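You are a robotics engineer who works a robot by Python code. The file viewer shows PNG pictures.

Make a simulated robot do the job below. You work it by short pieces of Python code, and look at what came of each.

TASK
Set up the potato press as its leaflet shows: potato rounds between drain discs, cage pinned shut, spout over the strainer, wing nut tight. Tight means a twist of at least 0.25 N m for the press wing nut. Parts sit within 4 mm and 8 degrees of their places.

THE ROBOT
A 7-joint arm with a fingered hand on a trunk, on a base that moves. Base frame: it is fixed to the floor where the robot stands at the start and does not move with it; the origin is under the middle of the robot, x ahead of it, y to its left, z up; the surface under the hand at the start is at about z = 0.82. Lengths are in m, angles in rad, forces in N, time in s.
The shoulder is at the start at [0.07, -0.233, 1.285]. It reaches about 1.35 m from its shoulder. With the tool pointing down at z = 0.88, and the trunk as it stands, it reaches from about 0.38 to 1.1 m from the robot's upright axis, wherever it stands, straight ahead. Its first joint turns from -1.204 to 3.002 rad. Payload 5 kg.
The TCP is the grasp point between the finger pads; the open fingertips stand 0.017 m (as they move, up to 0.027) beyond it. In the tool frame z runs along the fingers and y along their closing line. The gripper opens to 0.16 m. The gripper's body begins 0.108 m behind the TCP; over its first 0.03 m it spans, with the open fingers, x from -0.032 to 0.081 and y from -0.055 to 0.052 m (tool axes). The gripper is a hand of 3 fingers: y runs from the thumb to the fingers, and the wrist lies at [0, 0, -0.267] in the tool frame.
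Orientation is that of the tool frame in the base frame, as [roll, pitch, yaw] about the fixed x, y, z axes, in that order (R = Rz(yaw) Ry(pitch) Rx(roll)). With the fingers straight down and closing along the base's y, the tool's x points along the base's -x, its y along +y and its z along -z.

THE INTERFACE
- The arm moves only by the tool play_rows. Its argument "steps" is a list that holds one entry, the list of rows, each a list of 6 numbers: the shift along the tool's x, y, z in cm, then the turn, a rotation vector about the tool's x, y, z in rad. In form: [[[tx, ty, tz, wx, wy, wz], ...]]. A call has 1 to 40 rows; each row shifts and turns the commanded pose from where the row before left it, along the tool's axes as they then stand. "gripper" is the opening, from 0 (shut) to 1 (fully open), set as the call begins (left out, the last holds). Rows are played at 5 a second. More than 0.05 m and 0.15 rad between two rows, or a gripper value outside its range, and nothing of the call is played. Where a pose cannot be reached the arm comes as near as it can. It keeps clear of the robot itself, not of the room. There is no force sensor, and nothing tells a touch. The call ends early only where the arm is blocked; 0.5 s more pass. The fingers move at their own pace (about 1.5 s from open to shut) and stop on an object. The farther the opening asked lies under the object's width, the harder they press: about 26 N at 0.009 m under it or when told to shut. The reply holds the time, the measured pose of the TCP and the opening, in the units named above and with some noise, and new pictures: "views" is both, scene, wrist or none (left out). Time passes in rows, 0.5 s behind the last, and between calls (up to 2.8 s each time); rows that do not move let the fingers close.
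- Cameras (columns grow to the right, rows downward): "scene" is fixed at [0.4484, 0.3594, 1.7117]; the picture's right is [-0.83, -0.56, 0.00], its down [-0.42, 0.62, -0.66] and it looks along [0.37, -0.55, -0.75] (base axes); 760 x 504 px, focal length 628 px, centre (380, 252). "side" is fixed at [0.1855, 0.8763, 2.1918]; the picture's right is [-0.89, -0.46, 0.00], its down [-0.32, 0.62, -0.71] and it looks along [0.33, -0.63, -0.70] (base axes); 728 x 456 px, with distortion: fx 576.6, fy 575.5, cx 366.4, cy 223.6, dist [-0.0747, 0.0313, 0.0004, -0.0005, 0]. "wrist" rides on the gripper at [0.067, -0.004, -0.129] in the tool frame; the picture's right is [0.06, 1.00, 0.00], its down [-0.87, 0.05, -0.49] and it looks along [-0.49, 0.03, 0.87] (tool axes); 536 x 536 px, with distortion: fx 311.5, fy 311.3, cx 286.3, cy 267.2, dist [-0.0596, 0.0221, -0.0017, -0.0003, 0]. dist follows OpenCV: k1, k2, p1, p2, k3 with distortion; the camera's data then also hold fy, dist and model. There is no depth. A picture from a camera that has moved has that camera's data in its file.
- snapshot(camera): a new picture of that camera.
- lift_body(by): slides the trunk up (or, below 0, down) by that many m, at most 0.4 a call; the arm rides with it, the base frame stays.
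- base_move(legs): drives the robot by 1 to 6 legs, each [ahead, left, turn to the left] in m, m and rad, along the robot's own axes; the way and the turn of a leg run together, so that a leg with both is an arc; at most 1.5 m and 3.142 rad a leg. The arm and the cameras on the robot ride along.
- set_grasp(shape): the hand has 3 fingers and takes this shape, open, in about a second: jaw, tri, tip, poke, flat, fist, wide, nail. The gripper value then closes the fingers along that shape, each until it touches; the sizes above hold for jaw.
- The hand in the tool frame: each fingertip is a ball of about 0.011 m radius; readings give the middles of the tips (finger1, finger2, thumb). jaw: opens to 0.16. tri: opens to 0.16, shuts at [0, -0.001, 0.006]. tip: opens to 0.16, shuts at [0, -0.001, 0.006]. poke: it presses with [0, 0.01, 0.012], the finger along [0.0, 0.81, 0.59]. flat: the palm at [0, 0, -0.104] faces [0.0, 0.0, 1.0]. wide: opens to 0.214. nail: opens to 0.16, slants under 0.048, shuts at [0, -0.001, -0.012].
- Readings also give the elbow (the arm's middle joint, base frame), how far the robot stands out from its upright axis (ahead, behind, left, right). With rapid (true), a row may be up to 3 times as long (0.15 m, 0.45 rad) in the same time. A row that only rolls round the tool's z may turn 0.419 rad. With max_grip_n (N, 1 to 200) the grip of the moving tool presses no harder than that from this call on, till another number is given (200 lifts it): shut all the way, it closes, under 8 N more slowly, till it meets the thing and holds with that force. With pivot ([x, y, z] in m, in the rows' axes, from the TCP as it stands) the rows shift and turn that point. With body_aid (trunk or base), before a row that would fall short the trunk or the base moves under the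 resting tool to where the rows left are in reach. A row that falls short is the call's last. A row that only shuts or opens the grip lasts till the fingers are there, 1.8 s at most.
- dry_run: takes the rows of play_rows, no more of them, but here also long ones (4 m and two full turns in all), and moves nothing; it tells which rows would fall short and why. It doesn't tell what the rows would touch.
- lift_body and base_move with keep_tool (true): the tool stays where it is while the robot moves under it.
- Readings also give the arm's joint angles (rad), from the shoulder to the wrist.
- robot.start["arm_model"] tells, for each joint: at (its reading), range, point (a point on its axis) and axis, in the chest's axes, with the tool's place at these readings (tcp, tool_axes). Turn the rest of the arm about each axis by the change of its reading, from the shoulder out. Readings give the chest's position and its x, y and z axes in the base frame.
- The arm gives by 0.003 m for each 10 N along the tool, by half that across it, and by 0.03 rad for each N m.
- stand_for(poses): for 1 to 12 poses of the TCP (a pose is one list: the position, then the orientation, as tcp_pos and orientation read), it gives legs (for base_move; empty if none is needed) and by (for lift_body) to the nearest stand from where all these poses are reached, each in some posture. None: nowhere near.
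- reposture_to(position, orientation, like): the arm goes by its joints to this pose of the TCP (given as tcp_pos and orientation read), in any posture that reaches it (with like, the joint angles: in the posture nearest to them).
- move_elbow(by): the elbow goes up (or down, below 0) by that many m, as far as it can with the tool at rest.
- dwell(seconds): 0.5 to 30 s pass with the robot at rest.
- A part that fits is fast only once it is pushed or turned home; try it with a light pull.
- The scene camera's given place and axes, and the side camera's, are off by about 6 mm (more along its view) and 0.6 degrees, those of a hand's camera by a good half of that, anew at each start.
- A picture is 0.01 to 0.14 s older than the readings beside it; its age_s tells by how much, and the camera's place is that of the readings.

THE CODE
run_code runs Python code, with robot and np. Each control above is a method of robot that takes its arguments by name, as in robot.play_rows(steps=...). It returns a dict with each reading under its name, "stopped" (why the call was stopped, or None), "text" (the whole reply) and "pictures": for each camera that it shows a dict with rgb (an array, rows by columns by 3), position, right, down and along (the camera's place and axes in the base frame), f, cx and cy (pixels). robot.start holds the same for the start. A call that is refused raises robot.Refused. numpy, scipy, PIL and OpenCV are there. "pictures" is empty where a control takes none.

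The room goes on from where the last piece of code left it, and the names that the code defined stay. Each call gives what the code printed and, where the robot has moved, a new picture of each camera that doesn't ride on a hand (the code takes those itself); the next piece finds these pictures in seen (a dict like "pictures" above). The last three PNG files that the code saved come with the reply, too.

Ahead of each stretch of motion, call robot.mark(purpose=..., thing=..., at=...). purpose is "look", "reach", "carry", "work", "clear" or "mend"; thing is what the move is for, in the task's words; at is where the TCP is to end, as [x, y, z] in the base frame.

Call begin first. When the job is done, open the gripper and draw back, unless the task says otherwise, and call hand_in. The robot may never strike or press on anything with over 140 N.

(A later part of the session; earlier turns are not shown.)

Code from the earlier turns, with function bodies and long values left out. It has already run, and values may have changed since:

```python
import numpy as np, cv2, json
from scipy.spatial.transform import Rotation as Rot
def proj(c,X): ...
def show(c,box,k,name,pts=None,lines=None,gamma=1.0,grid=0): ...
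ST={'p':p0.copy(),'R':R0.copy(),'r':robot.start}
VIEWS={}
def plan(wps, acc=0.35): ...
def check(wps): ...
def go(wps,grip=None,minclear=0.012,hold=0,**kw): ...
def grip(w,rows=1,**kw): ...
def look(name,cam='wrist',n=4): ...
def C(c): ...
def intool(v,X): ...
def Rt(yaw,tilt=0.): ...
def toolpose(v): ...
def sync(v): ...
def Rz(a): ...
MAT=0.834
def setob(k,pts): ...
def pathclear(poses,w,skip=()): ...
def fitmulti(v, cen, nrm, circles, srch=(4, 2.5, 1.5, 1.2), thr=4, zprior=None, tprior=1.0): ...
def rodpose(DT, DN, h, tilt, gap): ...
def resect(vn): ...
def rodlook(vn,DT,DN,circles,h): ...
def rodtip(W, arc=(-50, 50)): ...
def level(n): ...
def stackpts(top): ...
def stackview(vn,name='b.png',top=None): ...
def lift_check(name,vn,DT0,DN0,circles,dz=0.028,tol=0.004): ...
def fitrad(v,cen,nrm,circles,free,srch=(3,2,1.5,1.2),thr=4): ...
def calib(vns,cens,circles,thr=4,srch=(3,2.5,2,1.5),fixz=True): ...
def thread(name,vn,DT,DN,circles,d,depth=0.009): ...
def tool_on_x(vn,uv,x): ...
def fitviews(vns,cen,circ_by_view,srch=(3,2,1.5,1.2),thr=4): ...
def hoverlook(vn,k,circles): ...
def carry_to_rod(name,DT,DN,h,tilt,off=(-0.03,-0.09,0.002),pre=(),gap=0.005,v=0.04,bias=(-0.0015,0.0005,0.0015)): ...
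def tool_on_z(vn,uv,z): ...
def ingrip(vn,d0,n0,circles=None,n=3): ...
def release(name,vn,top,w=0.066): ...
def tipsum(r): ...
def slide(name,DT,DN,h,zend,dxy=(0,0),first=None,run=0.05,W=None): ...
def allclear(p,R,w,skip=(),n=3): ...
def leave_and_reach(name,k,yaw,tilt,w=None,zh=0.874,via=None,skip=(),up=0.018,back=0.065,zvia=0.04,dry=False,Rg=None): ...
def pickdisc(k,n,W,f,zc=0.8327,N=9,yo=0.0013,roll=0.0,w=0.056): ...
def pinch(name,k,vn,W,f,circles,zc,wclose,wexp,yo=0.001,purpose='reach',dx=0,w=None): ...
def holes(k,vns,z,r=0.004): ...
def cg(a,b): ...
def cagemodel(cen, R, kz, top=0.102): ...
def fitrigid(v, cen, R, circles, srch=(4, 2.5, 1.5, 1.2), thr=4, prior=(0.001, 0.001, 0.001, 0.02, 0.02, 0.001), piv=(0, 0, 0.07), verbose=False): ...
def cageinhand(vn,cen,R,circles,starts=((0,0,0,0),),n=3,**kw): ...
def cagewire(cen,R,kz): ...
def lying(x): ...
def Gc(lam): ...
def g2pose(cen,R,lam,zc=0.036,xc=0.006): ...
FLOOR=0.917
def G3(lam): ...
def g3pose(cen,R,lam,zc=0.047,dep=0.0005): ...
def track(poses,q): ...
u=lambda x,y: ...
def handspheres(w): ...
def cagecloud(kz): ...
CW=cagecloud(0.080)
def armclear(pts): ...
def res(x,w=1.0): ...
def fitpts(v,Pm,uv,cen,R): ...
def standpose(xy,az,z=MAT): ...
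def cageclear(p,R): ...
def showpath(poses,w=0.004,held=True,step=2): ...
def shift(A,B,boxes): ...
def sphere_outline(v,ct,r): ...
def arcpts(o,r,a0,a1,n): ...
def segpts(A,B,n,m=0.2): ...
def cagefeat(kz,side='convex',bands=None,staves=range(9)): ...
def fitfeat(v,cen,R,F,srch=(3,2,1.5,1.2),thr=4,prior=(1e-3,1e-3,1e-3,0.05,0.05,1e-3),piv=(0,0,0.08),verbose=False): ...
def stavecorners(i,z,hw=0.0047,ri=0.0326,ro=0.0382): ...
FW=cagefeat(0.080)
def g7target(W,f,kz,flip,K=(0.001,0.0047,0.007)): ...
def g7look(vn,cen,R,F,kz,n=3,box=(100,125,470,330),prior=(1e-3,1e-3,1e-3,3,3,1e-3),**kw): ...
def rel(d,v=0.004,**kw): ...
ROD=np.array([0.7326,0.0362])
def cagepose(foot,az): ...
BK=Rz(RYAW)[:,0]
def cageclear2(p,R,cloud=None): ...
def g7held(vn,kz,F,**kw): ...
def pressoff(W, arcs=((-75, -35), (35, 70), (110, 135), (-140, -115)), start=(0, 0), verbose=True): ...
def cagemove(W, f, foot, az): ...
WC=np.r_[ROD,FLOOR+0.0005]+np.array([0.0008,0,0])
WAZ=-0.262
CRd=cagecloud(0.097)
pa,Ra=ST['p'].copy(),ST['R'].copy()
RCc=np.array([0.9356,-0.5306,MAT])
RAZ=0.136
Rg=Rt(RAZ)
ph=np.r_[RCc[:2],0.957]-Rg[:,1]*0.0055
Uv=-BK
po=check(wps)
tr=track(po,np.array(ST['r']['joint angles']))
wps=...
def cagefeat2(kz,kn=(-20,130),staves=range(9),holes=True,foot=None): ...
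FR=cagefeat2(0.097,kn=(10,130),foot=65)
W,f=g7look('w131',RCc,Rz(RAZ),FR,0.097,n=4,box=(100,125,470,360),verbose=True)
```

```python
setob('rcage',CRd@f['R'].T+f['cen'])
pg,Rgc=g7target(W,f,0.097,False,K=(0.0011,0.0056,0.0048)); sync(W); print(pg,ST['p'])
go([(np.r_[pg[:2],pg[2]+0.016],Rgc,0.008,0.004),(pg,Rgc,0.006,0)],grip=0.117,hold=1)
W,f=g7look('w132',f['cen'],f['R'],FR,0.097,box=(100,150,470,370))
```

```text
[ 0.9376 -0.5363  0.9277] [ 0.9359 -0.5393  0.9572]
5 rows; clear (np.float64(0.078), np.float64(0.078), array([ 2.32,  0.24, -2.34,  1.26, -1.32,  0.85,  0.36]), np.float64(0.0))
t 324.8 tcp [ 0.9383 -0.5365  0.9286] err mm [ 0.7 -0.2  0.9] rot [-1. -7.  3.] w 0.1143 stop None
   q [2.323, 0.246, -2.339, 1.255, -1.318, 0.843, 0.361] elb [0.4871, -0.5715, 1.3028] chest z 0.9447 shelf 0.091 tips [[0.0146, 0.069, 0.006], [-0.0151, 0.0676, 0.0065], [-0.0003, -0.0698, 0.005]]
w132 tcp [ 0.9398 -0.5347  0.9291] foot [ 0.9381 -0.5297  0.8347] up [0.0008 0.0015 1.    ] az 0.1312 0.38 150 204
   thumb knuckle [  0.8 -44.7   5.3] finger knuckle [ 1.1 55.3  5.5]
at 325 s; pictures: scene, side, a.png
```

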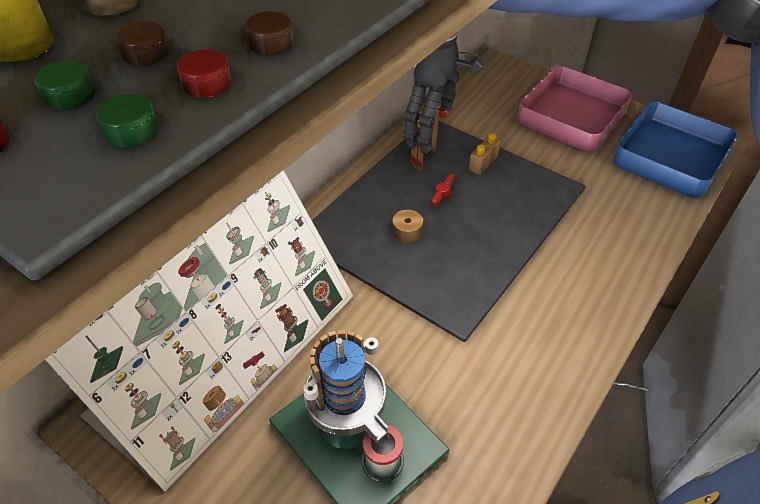

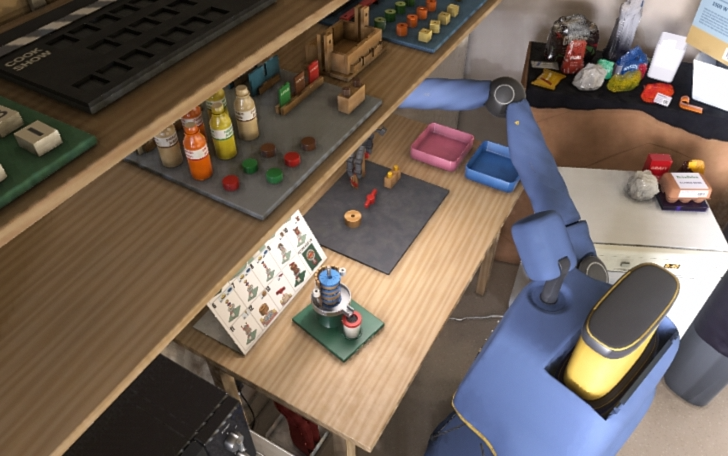

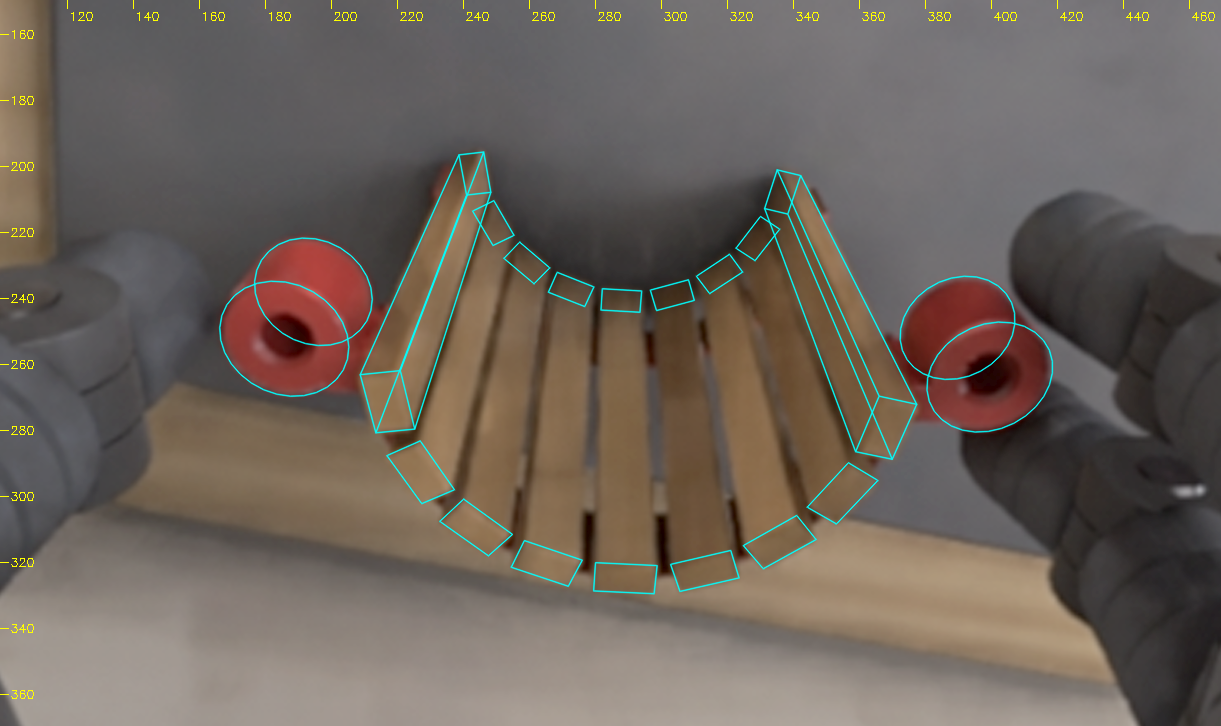

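```python
r=grip(0.107,rows=1,max_grip_n=10)
W,f=g7look('w133',f['cen'],f['R'],FR,0.097,n=2,box=(100,150,470,370))
if abs(f['K'][0,0]-0.001)<0.0012:
    r=grip(0.102,rows=1,max_grip_n=10)
    W,f=g7look('w134',f['cen'],f['R'],FR,0.097,n=2,box=(100,150,470,370),prior=(1e-3,1e-3,1e-3,0.1,0.1,1e-3))
```

```text
t 326.1 tcp [ 0.9379 -0.5357  0.9277] err mm [0.3 0.6 0. ] rot [-1. -7.  3.] w 0.105 stop None
   q [2.323, 0.244, -2.337, 1.253, -1.318, 0.843, 0.363] elb [0.4871, -0.5715, 1.3028] chest z 0.9447 shelf 0.093 tips [[0.0146, 0.0633, 0.0073], [-0.0152, 0.0622, 0.0076], [-0.0002, -0.0632, 0.0044]]
w133 tcp [ 0.9397 -0.5357  0.9288] foot [ 0.9383 -0.5302  0.8339] up [0.0004 0.0015 1.    ] az 0.1289 0.4 142 204
   thumb knuckle [  0.6 -44.2   5.9] finger knuckle [ 0.8 55.8  6. ]
t 326.8 tcp [ 0.9379 -0.5357  0.9275] err mm [ 0.3  0.6 -0.2] rot [-1. -7.  3.] w 0.1029 stop None
   q [2.323, 0.244, -2.337, 1.253, -1.318, 0.843, 0.363] elb [0.4871, -0.5715, 1.3028] chest z 0.9447 shelf 0.093 tips [[0.0151, 0.063, 0.0052], [-0.015, 0.0617, 0.0058], [-0.0002, -0.0632, 0.0044]]
w134 tcp [ 0.9397 -0.5357  0.9285] foot [ 0.9382 -0.5303  0.834 ] up [0.0009 0.0013 1.    ] az 0.1275 0.42 137 204
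   thumb knuckle [  0.7 -44.4   5.4] finger knuckle [ 0.8 55.6  5.6]
at 327 s; pictures: scene, side, a.png
```

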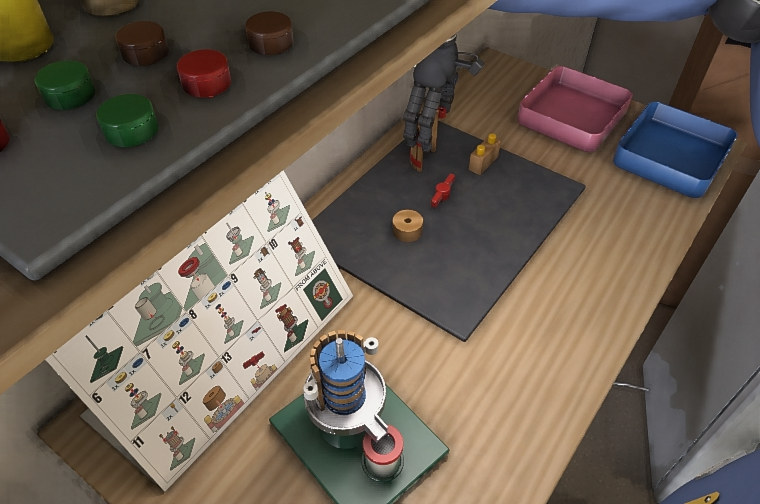

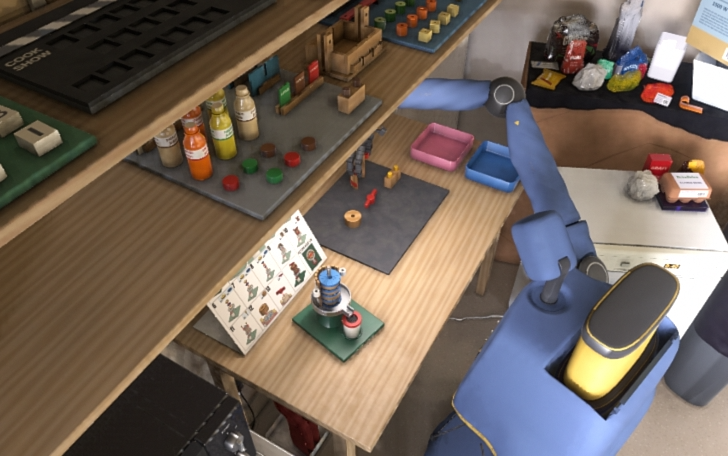

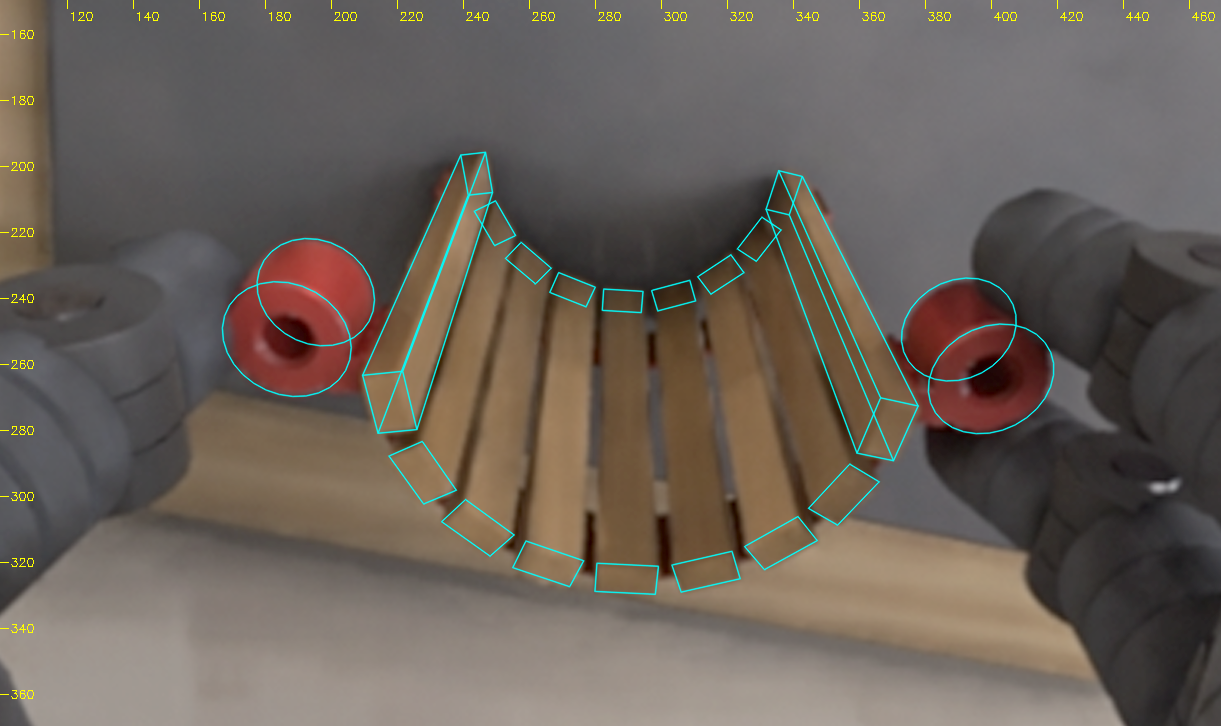

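```python
W0=W; f0=f
CT_,CR_=f['ct'].copy(),f['Rt'].copy()
pf,Rf=cagepose(np.r_[ROD,FLOOR],WAZ+np.pi)
robot.mark(purpose='carry',thing='red-knuckle cage half',at=[float(v) for v in pf])
go([(ST['p']+[0,0,0.012],ST['R'],0.003,0)],hold=1)
W,f=g7held('w135',0.097,FR); c=C(W)
show(W,(100,150,470,370),3.3,'a.png',gamma=0.7,lines=[proj(c,x) for x in cagewire(f['cen'],f['R'],0.097)],grid=20)
```

```text
4 rows; clear (np.float64(0.086), np.float64(0.086), array([ 2.33,  0.23, -2.35,  1.23, -1.34,  0.87,  0.34]), np.float64(0.0))
t 328.1 tcp [ 0.9387 -0.5374  0.9387] err mm [ 1.1 -1.1 -1. ] rot [ 1. -7.  3.] w 0.1026 stop None
   q [2.332, 0.236, -2.346, 1.236, -1.332, 0.86, 0.34] elb [0.4833, -0.5628, 1.3048] chest z 0.9447 shelf 0.086 tips [[0.0151, 0.063, 0.0052], [-0.015, 0.0617, 0.0058], [-0.0002, -0.0642, 0.0052]]
w135 tcp [ 0.9384 -0.5369  0.9396] foot [ 0.9337 -0.5321  0.8454] up [0.0366 0.0028 0.9993] az 0.1278 0.44 135 204
   knuckles [  0.8 -44.8   5.3] [ 0.7 55.2  5.3] foot shift in hand [ 3.1 -0.4 -0.3] turn [-0.001  0.034  0.001]
at 328 s; pictures: scene, side, a.png
```

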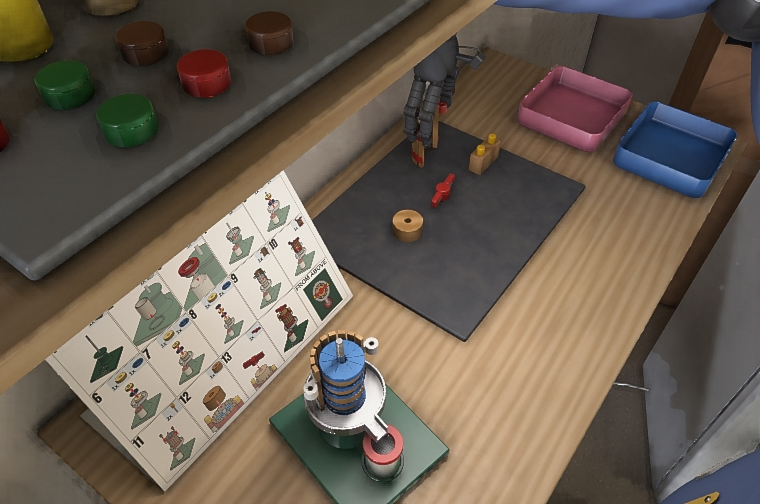

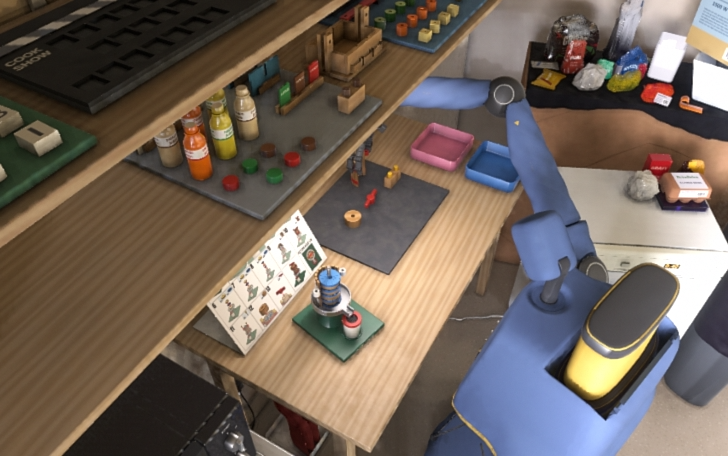

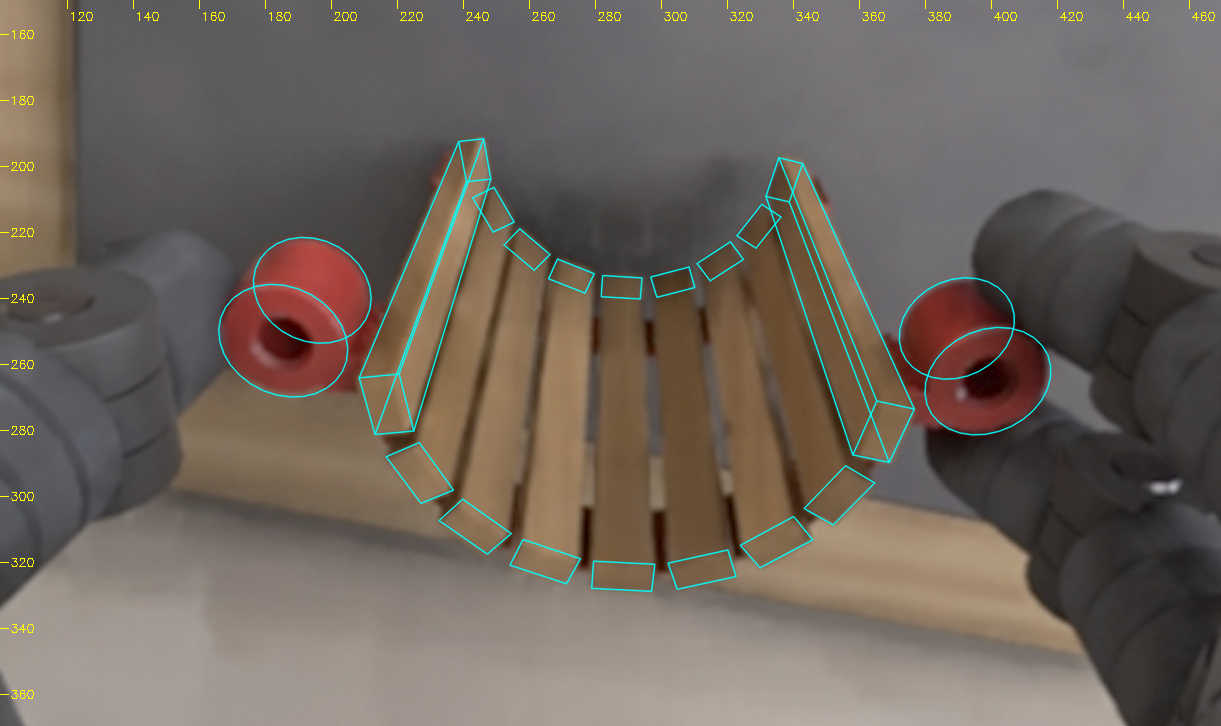

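```python
CT_,CR_=f['ct'].copy(),f['Rt'].copy()
setob('rcage',None); sync(W)
az0=0.128; az1=WAZ+np.pi; Uv=Rz(az1)[:,0]
wps=[(*cagepose([0.92,-0.51,0.878],az0+0.15),0.02,0.02),(*cagepose([0.79,-0.33,0.895],az0+1.25),0.035,0.05),(*cagepose([0.675,-0.14,0.93],az0+2.3),0.035,0.05),(*cagepose([0.655,-0.03,0.941],az1-0.05),0.03,0)]
po=check(wps); tr=track(po,np.array(ST['r']['joint angles']))
for i in list(range(0,len(po),2))+[len(po)-1]:
    p_,R_=po[i]; print(i,p_.round(3),tr[i][0].round(2),round(tr[i][2],3),allclear(p_,R_,0.104,n=1),cageclear2(p_,R_,CRd))
```

```text
28 rows; clear (np.float64(0.042), np.float64(0.033), array([ 2.76,  0.02, -1.91,  1.82, -0.79,  1.09, -1.12]), np.float64(0.0))
every row is in reach
fingertips at the last pose, as now bent (base frame): [[0.651, -0.088, 1.028], [0.623, -0.078, 1.029], [0.677, 0.038, 1.029]]
0 [ 0.935 -0.533  0.946] [ 2.34  0.24 -2.35  1.24 -1.33  0.87  0.31] 0.08 [(74.8, 'wall')] (58.2, 'nut')
2 [ 0.921 -0.513  0.969] [ 2.39  0.27 -2.32  1.32 -1.3   0.86  0.26] 0.062 [(95.0, 'wall')] (41.8, 'nut')
4 [ 0.899 -0.481  0.975] [ 2.43  0.28 -2.3   1.41 -1.26  0.86  0.15] 0.054 [(102.2, 'pin2')] (29.1, 'nut')
6 [ 0.873 -0.443  0.979] [ 2.47  0.29 -2.27  1.51 -1.22  0.86  0.03] 0.048 [(103.5, 'block')] (30.7, 'nut')
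8 [ 0.846 -0.405  0.983] [ 2.5   0.3  -2.24  1.59 -1.18  0.87 -0.09] 0.044 [(109.8, 'block')] (26.0, 'block')
10 [ 0.82  -0.366  0.986] [ 2.54  0.29 -2.22  1.67 -1.14  0.89 -0.22] 0.042 [(109.5, 'block')] (29.5, 'block')
12 [ 0.794 -0.328  0.991] [ 2.57  0.28 -2.19  1.74 -1.09  0.9  -0.34] 0.041 [(111.2, 'block')] (35.3, 'block')
14 [ 0.768 -0.286  0.997] [ 2.6   0.26 -2.15  1.79 -1.05  0.93 -0.47] 0.041 [(123.0, 'block')] (67.4, 'block')
16 [ 0.743 -0.243  1.005] [ 2.64  0.24 -2.11  1.83 -1.01  0.95 -0.59] 0.041 [(146.7, 'leaflet')] (118.3, 'block')
18 [ 0.717 -0.201  1.013] [ 2.67  0.21 -2.07  1.86 -0.96  0.98 -0.72] 0.044 [(146.5, 'wcage')] (142.7, 'wcage')
20 [ 0.693 -0.158  1.02 ] [ 2.7   0.18 -2.02  1.89 -0.92  1.01 -0.84] 0.049 [(86.4, 'wcage')] (99.4, 'wcage')
22 [ 0.674 -0.112  1.026] [ 2.72  0.13 -1.98  1.88 -0.87  1.04 -0.95] 0.057 [(34.6, 'wcage')] (51.1, 'wcage')
24 [ 0.663 -0.06   1.032] [ 2.74  0.07 -1.94  1.85 -0.82  1.06 -1.05] 0.063 [(21.3, 'stack')] (29.2, 'tray')
26 [ 0.657 -0.029  1.035] [ 2.75  0.03 -1.92  1.83 -0.79  1.08 -1.11] 0.067 [(21.7, 'stack')] (19.2, 'tray')
27 [ 0.656 -0.025  1.035] [ 2.75  0.03 -1.91  1.83 -0.79  1.08 -1.12] 0.067 [(23.2, 'stack')] (19.0, 'tray')
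at 328 s; pictures: scene, side
```

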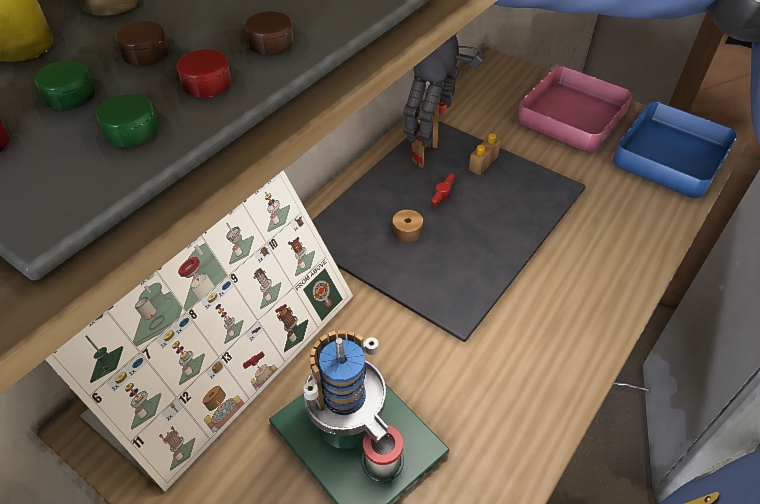

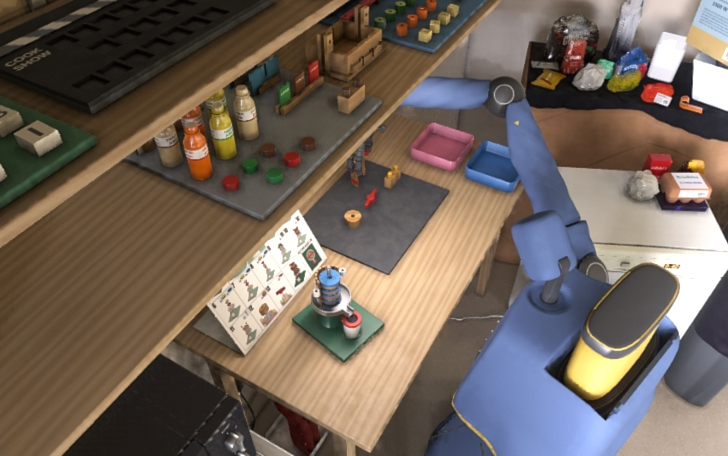

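```python
wps=[(*cagepose([0.922,-0.512,0.88],az0+0.15),0.018,0.02),(*cagepose([0.79,-0.33,0.897],az0+1.25),0.035,0.05),(*cagepose([0.668,-0.14,0.93],az0+2.35),0.035,0.05),(*cagepose([0.650,-0.015,0.941],az1-0.03),0.03,0)]
go(wps)
W,f=g7held('w136',0.097,FR); c=C(W)
show(W,(0,0,536,536),2,'a.png',gamma=0.8,lines=[proj(c,x) for x in cagewire(f['cen'],f['R'],0.097)+cagewire(WC,Rz(WAZ),0.080)])
show(W,(0,0,536,536),2,'b.png',gamma=0.8)
```

```text
29 rows; clear (np.float64(0.041), np.float64(0.034), array([ 2.76,  0.  , -1.89,  1.81, -0.79,  1.09, -1.11]), np.float64(0.0))
t 334.3 tcp [ 0.6537 -0.0077  1.0341] err mm [ 2.7  2.2 -1.2] rot [-5. -5. -5.] w 0.1026 stop None
   q [2.761, -0.009, -1.906, 1.81, -0.766, 1.087, -1.101] elb [0.3463, -0.3611, 1.4624] chest z 0.9456 shelf 0.07 tips [[0.0151, 0.063, 0.0052], [-0.015, 0.0617, 0.0058], [-0.0002, -0.0642, 0.0052]]
w136 tcp [ 0.6509 -0.0084  1.034 ] foot [ 0.6519 -0.0147  0.9401] up [-0.021   0.0133  0.9997] az 2.842 0.34 150 204
   knuckles [  0.9 -44.9   5. ] [ 0.7 55.1  4.8] foot shift in hand [ 1.7  0.2 -0.5] turn [-0.003  0.019  0.002]
at 334 s; pictures: scene, side, a.png, b.png
```

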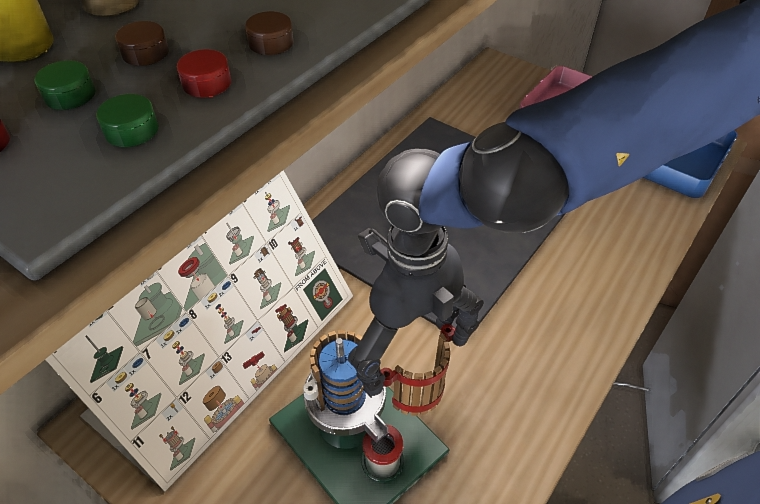

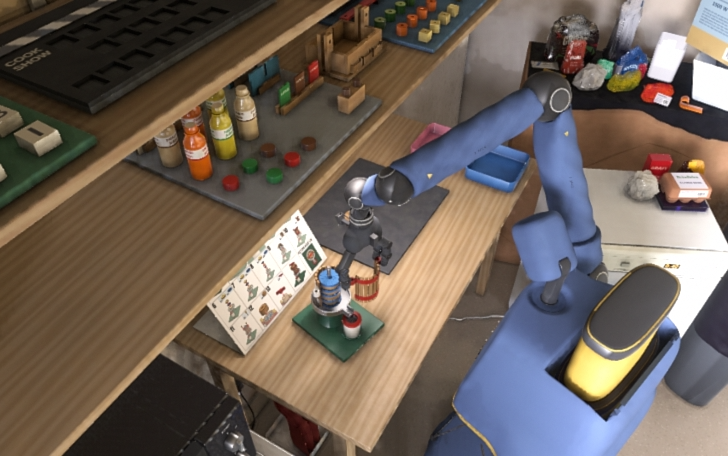

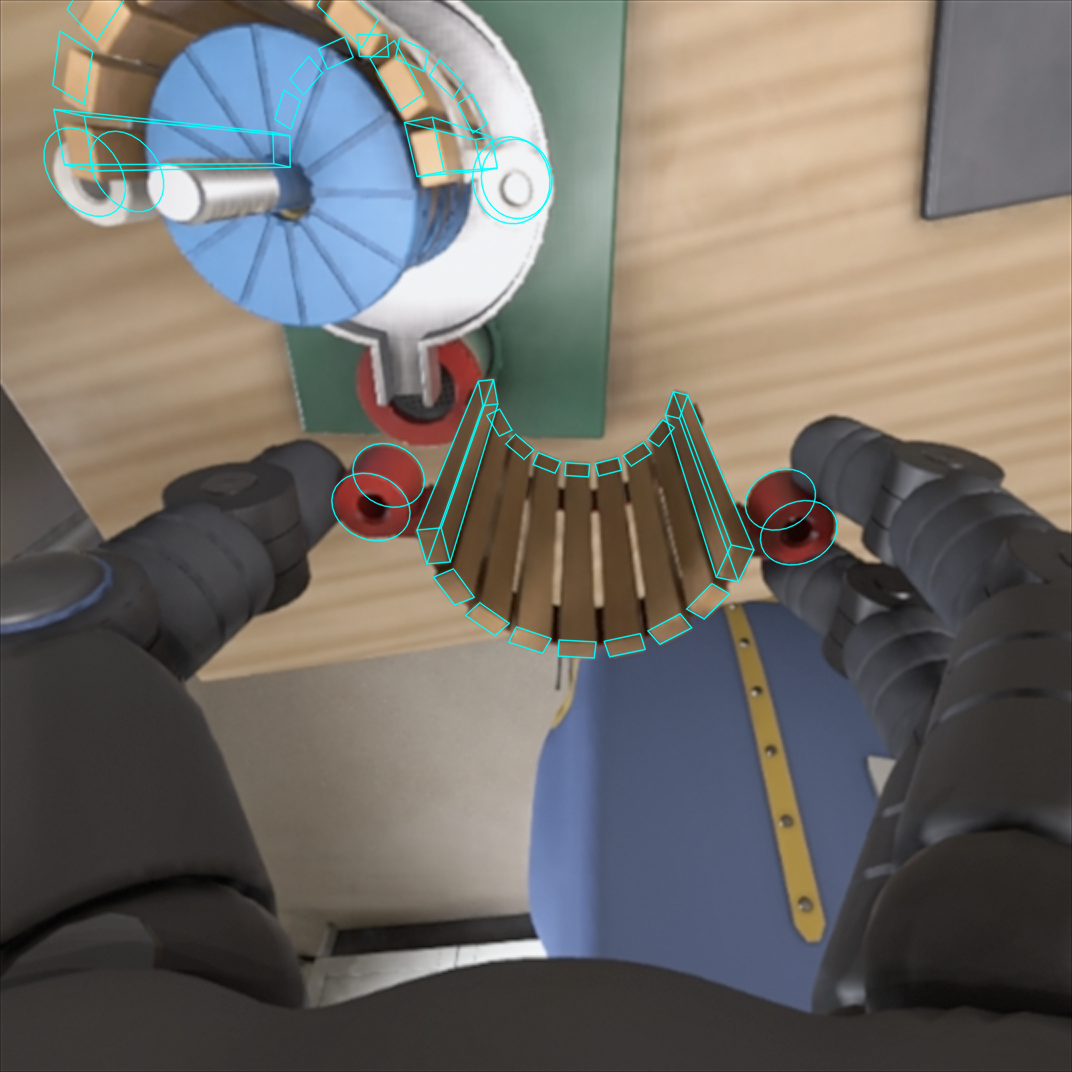

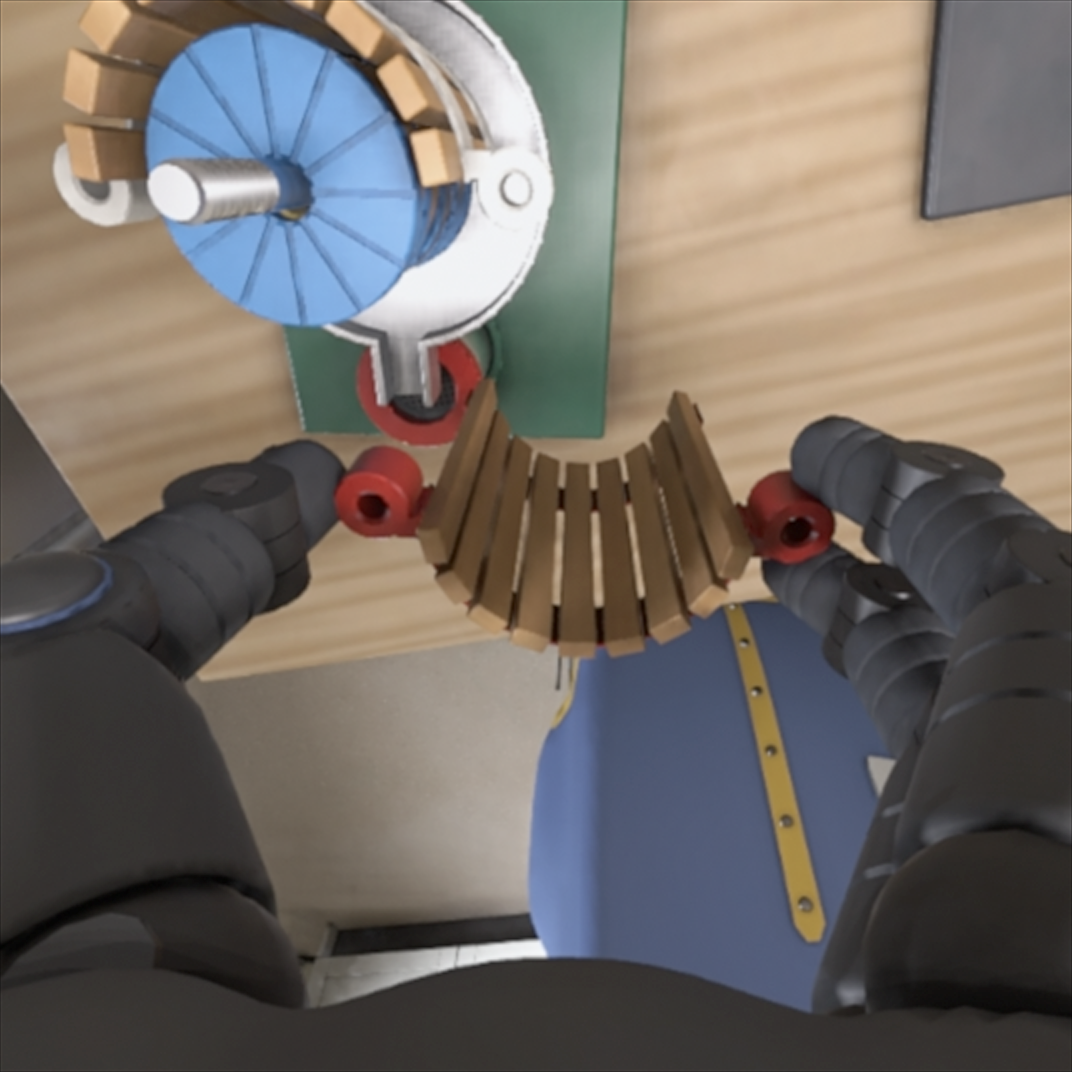

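```python
CT_,CR_=f['ct'].copy(),f['Rt'].copy()
FWs=[x for x in cagefeat(0.080,staves=(0,1,2,7,8)) if x[0] not in ('hole1','kn1')]
g=fitfeat(W,WC+[-0.002,0,0],Rz(WAZ),FWs,srch=(4,3,2,1.5),prior=(1e-3,1e-3,0.3,5,5,0.3)); print(g['cen'],np.arctan2(g['R'][1,0],g['R'][0,0]),g['rms'],g['n'],g['tot'])
AX=np.r_[g['cen'][:2],FLOOR]
wps=[(*cagemove(W,f,AX+Uv*0.066+[0,0,0.024],az1),0.025,0.03),(*cagemove(W,f,AX+Uv*0.022+[0,0,0.023],az1),0.014,0)]
if np.linalg.norm(g['cen']-WC)<0.005:
    go(wps)
    W,f=g7held('w137',0.097,FR); c=C(W)
    g=fitfeat(W,g['cen'],g['R'],FW,srch=(5,3,2,1.5,1.2),prior=(1e-3,1e-3,1e-3,1,1,1e-3),verbose=True); print(g['cen'],g['R'][:,2],np.arctan2(g['R'][1,0],g['R'][0,0]),g['rms'],g['n'],g['tot'])
    show(W,(140,80,440,360),3.8,'a.png',gamma=0.8,lines=[proj(c,x) for x in cagewire(f['cen'],f['R'],0.097)+cagewire(g['cen'],g['R'],0.080)],grid=20)
    show(W,(140,80,440,360),3.8,'b.png',gamma=0.8,grid=20)
```

```text
[0.7312 0.0358 0.9177] -0.2581583264898091 0.28 75 94
7 rows; clear (np.float64(0.037), np.float64(0.018), array([ 2.73, -0.14, -1.95,  1.62, -0.74,  1.15, -1.17]), np.float64(0.0))
t 336.0 tcp [0.7149 0.0475 1.0356] err mm [4.  2.4 0.2] rot [-1. -1. -3.] w 0.1026 stop None
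   q [2.724, -0.145, -1.955, 1.609, -0.745, 1.159, -1.18] elb [0.3909, -0.2946, 1.4421] chest z 0.9456 shelf 0.036 tips [[0.0151, 0.063, 0.0052], [-0.015, 0.0617, 0.0058], [-0.0002, -0.0642, 0.0052]]
w137 tcp [0.7129 0.0474 1.0356] foot [0.71   0.0415 0.9411] up [0.0212 0.0148 0.9997] az 2.9009 0.34 156 204
   knuckles [ -0.2 -45.2   6.9] [ 1.5 54.8  4. ] foot shift in hand [-1.2  2.   0.5] turn [-0.027 -0.011 -0.019]
{np.str_('in0'): 0.6, np.str_('out0'): 0.0, np.str_('sa0'): 0.2, np.str_('sb0'): 0.3, np.str_('in1'): 0.4, np.str_('out1'): -0.7, np.str_('sa1'): 0.5, np.str_('sb1'): 0.3, np.str_('in2'): 0.4, np.str_('out2'): 0.4, np.str_('sa2'): -0.1, np.str_('sb2'): 0.2, np.str_('in3'): 0.2, np.str_('out3'): -0.6, np.str_('sa3'): -0.3, np.str_('sb3'): 0.1, np.str_('in4'): 0.2, np.str_('out4'): -0.6, np.str_('sa4'): -0.1, np.str_('sb4'): -0.1, np.str_('in5'): 0.2, np.str_('out5'): -0.5, np.str_('sa5'): -0.0, np.str_('sb5'): -0.2, np.str_('in6'): 0.3, np.str_('out6'): -0.4, np.str_('sa6'): -0.1, np.str_('sb6'): 0.1, np.str_('in7'): 0.5, np.str_('out7'): 0.3, np.str_('sa7'): 0.1, np.str_('sb7'): 0.1, np.str_('in8'): 0.1, np.str_('out8'): 0.1, np.str_('sa8'): 0.3, np.str_('sb8'): 0.4, np.str_('hole1'): 0.2, np.str_('kn1'): 0.1, np.str_('hole-1'): 0.0, np.str_('kn-1'): -0.1}
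[0.7336 0.036  0.9176] [-0.0079 -0.0039  1.    ] -0.260125731892639 0.33 141 176
at 336 s; pictures: scene, side, a.png, b.png
```

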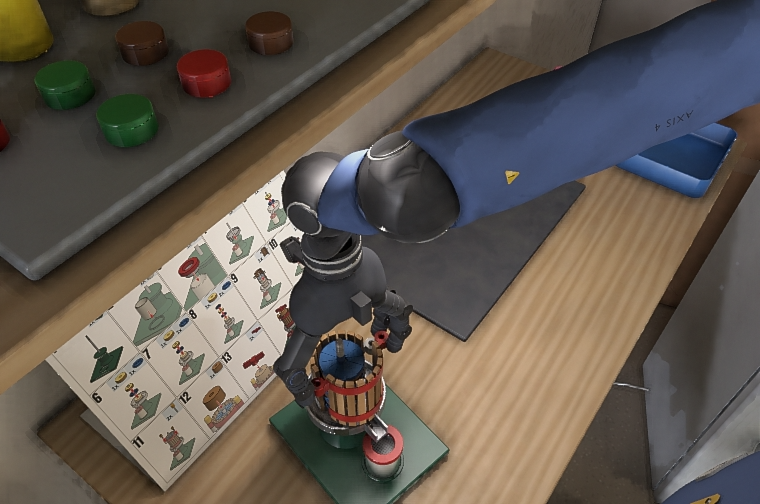

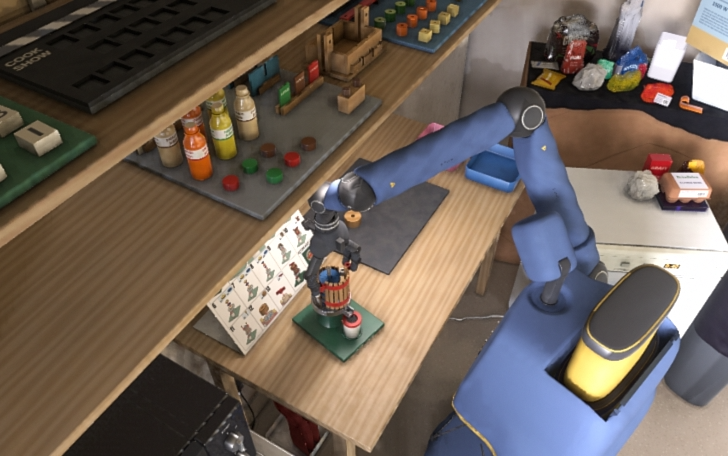

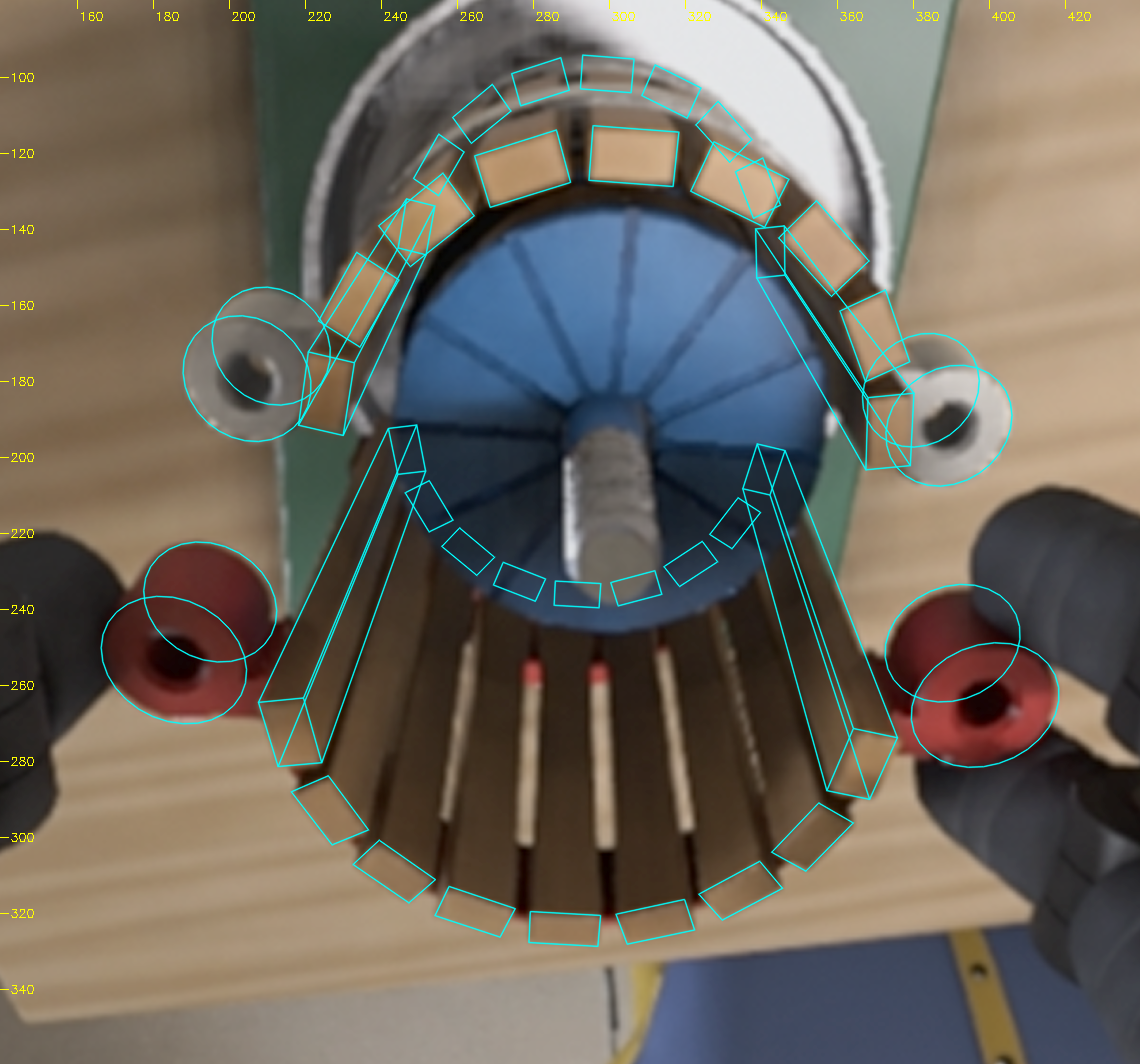

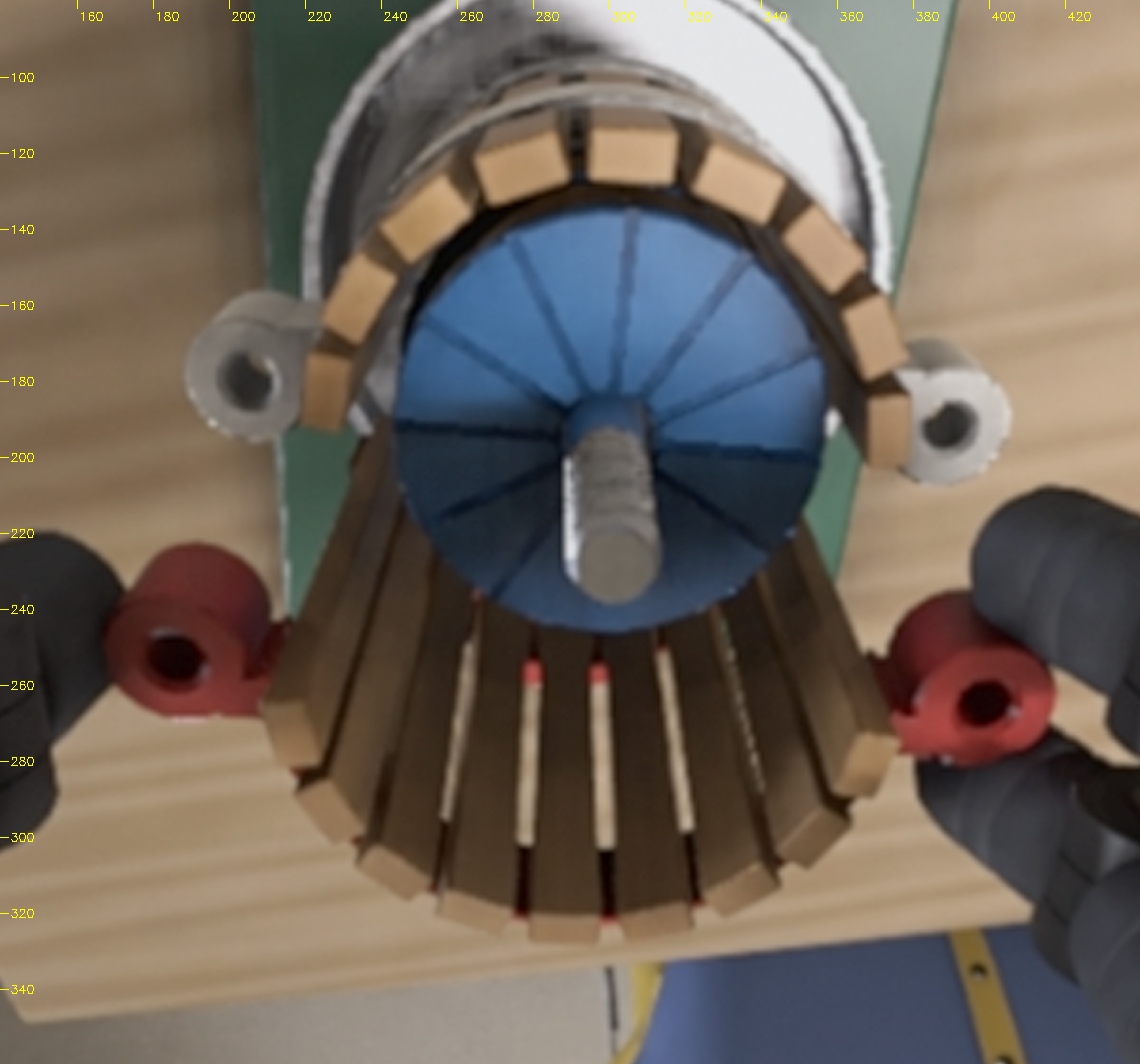

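```python
BXR=[(175,238,200,262),(385,255,410,276),(270,290,305,326),(212,262,228,284)]
print(shift(VIEWS['w136'],W,BXR))
FR2=cagefeat2(0.097,kn=(10,100))
def both(vn,gW,n=3,red=None,FWx=None,box=(140,100,440,370)):
    W=look(vn,n=n) if vn not in VIEWS else VIEWS[vn]; c=C(W); p,Rw=toolpose(W)
    f=fitfeat(W,p+Rw@CT_,Rw@CR_,red or FR2,srch=(3,2,1.5,1.2),prior=(1e-3,1e-3,0.3,3,3,0.3)); f['ct']=intool(W,f['cen']); f['Rt']=Rw.T@f['R']
    g=fitfeat(W,gW['cen'],gW['R'],FWx or FW,srch=(5,3,2,1.5,1.2),prior=(1e-3,1e-3,1e-3,3,3,1e-3))
    print(vn,'red in hand shift',((f['ct']-CT_)*1000).round(1),Rot.from_matrix(f['Rt']@CR_.T).as_rotvec().round(3),'up',f['R'][:,2].round(4),f['rms'],f['n'],f['tot'],'| white',g['cen'],g['R'][:,2].round(4),round(np.arctan2(g['R'][1,0],g['R'][0,0]),4),g['rms'],g['n'],g['tot'])
    for s in (1,-1): print('   red knuckle foot - white knuckle top (white frame, mm)',((f['cen']+f['R']@[0,-s*0.05,0.081]-g['cen']-g['R']@[0,s*0.05,0.080])@g['R']*1000).round(1))
    print('   foot',((f['cen']-g['cen'])@g['R']*1000).round(1))
    show(W,box,3.8,'a.png',gamma=0.8,lines=[proj(c,x) for x in cagewire(f['cen'],f['R'],0.097)+cagewire(g['cen'],g['R'],0.080)],grid=20)
    show(W,box,3.8,'b.png',gamma=0.8,grid=20)
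    return W,f,g
W,f,g=both('w137',dict(cen=g['cen'],R=Rz(-0.260)))
```

```text
[(-0.86, -0.65, 0.82), (1.72, -1.27, 0.82), (0.12, -0.8, 0.89), (0.22, 0.54, 0.95)]
w137 red in hand shift [-0.8  0.1  0.3] [-0.002 -0.009 -0.004] up [ 0.0132 -0.0075  0.9999] 0.36 155 180 | white [0.7333 0.0359 0.9175] [-0.0042 -0.0029  1.    ] -0.2595 0.32 142 176
   red knuckle foot - white knuckle top (white frame, mm) [-22.1   1.3  24.9]
   red knuckle foot - white knuckle top (white frame, mm) [-21.8   1.3  24.9]
   foot [-23.4   1.3  24. ]
at 336 s; pictures: a.png, b.png
```

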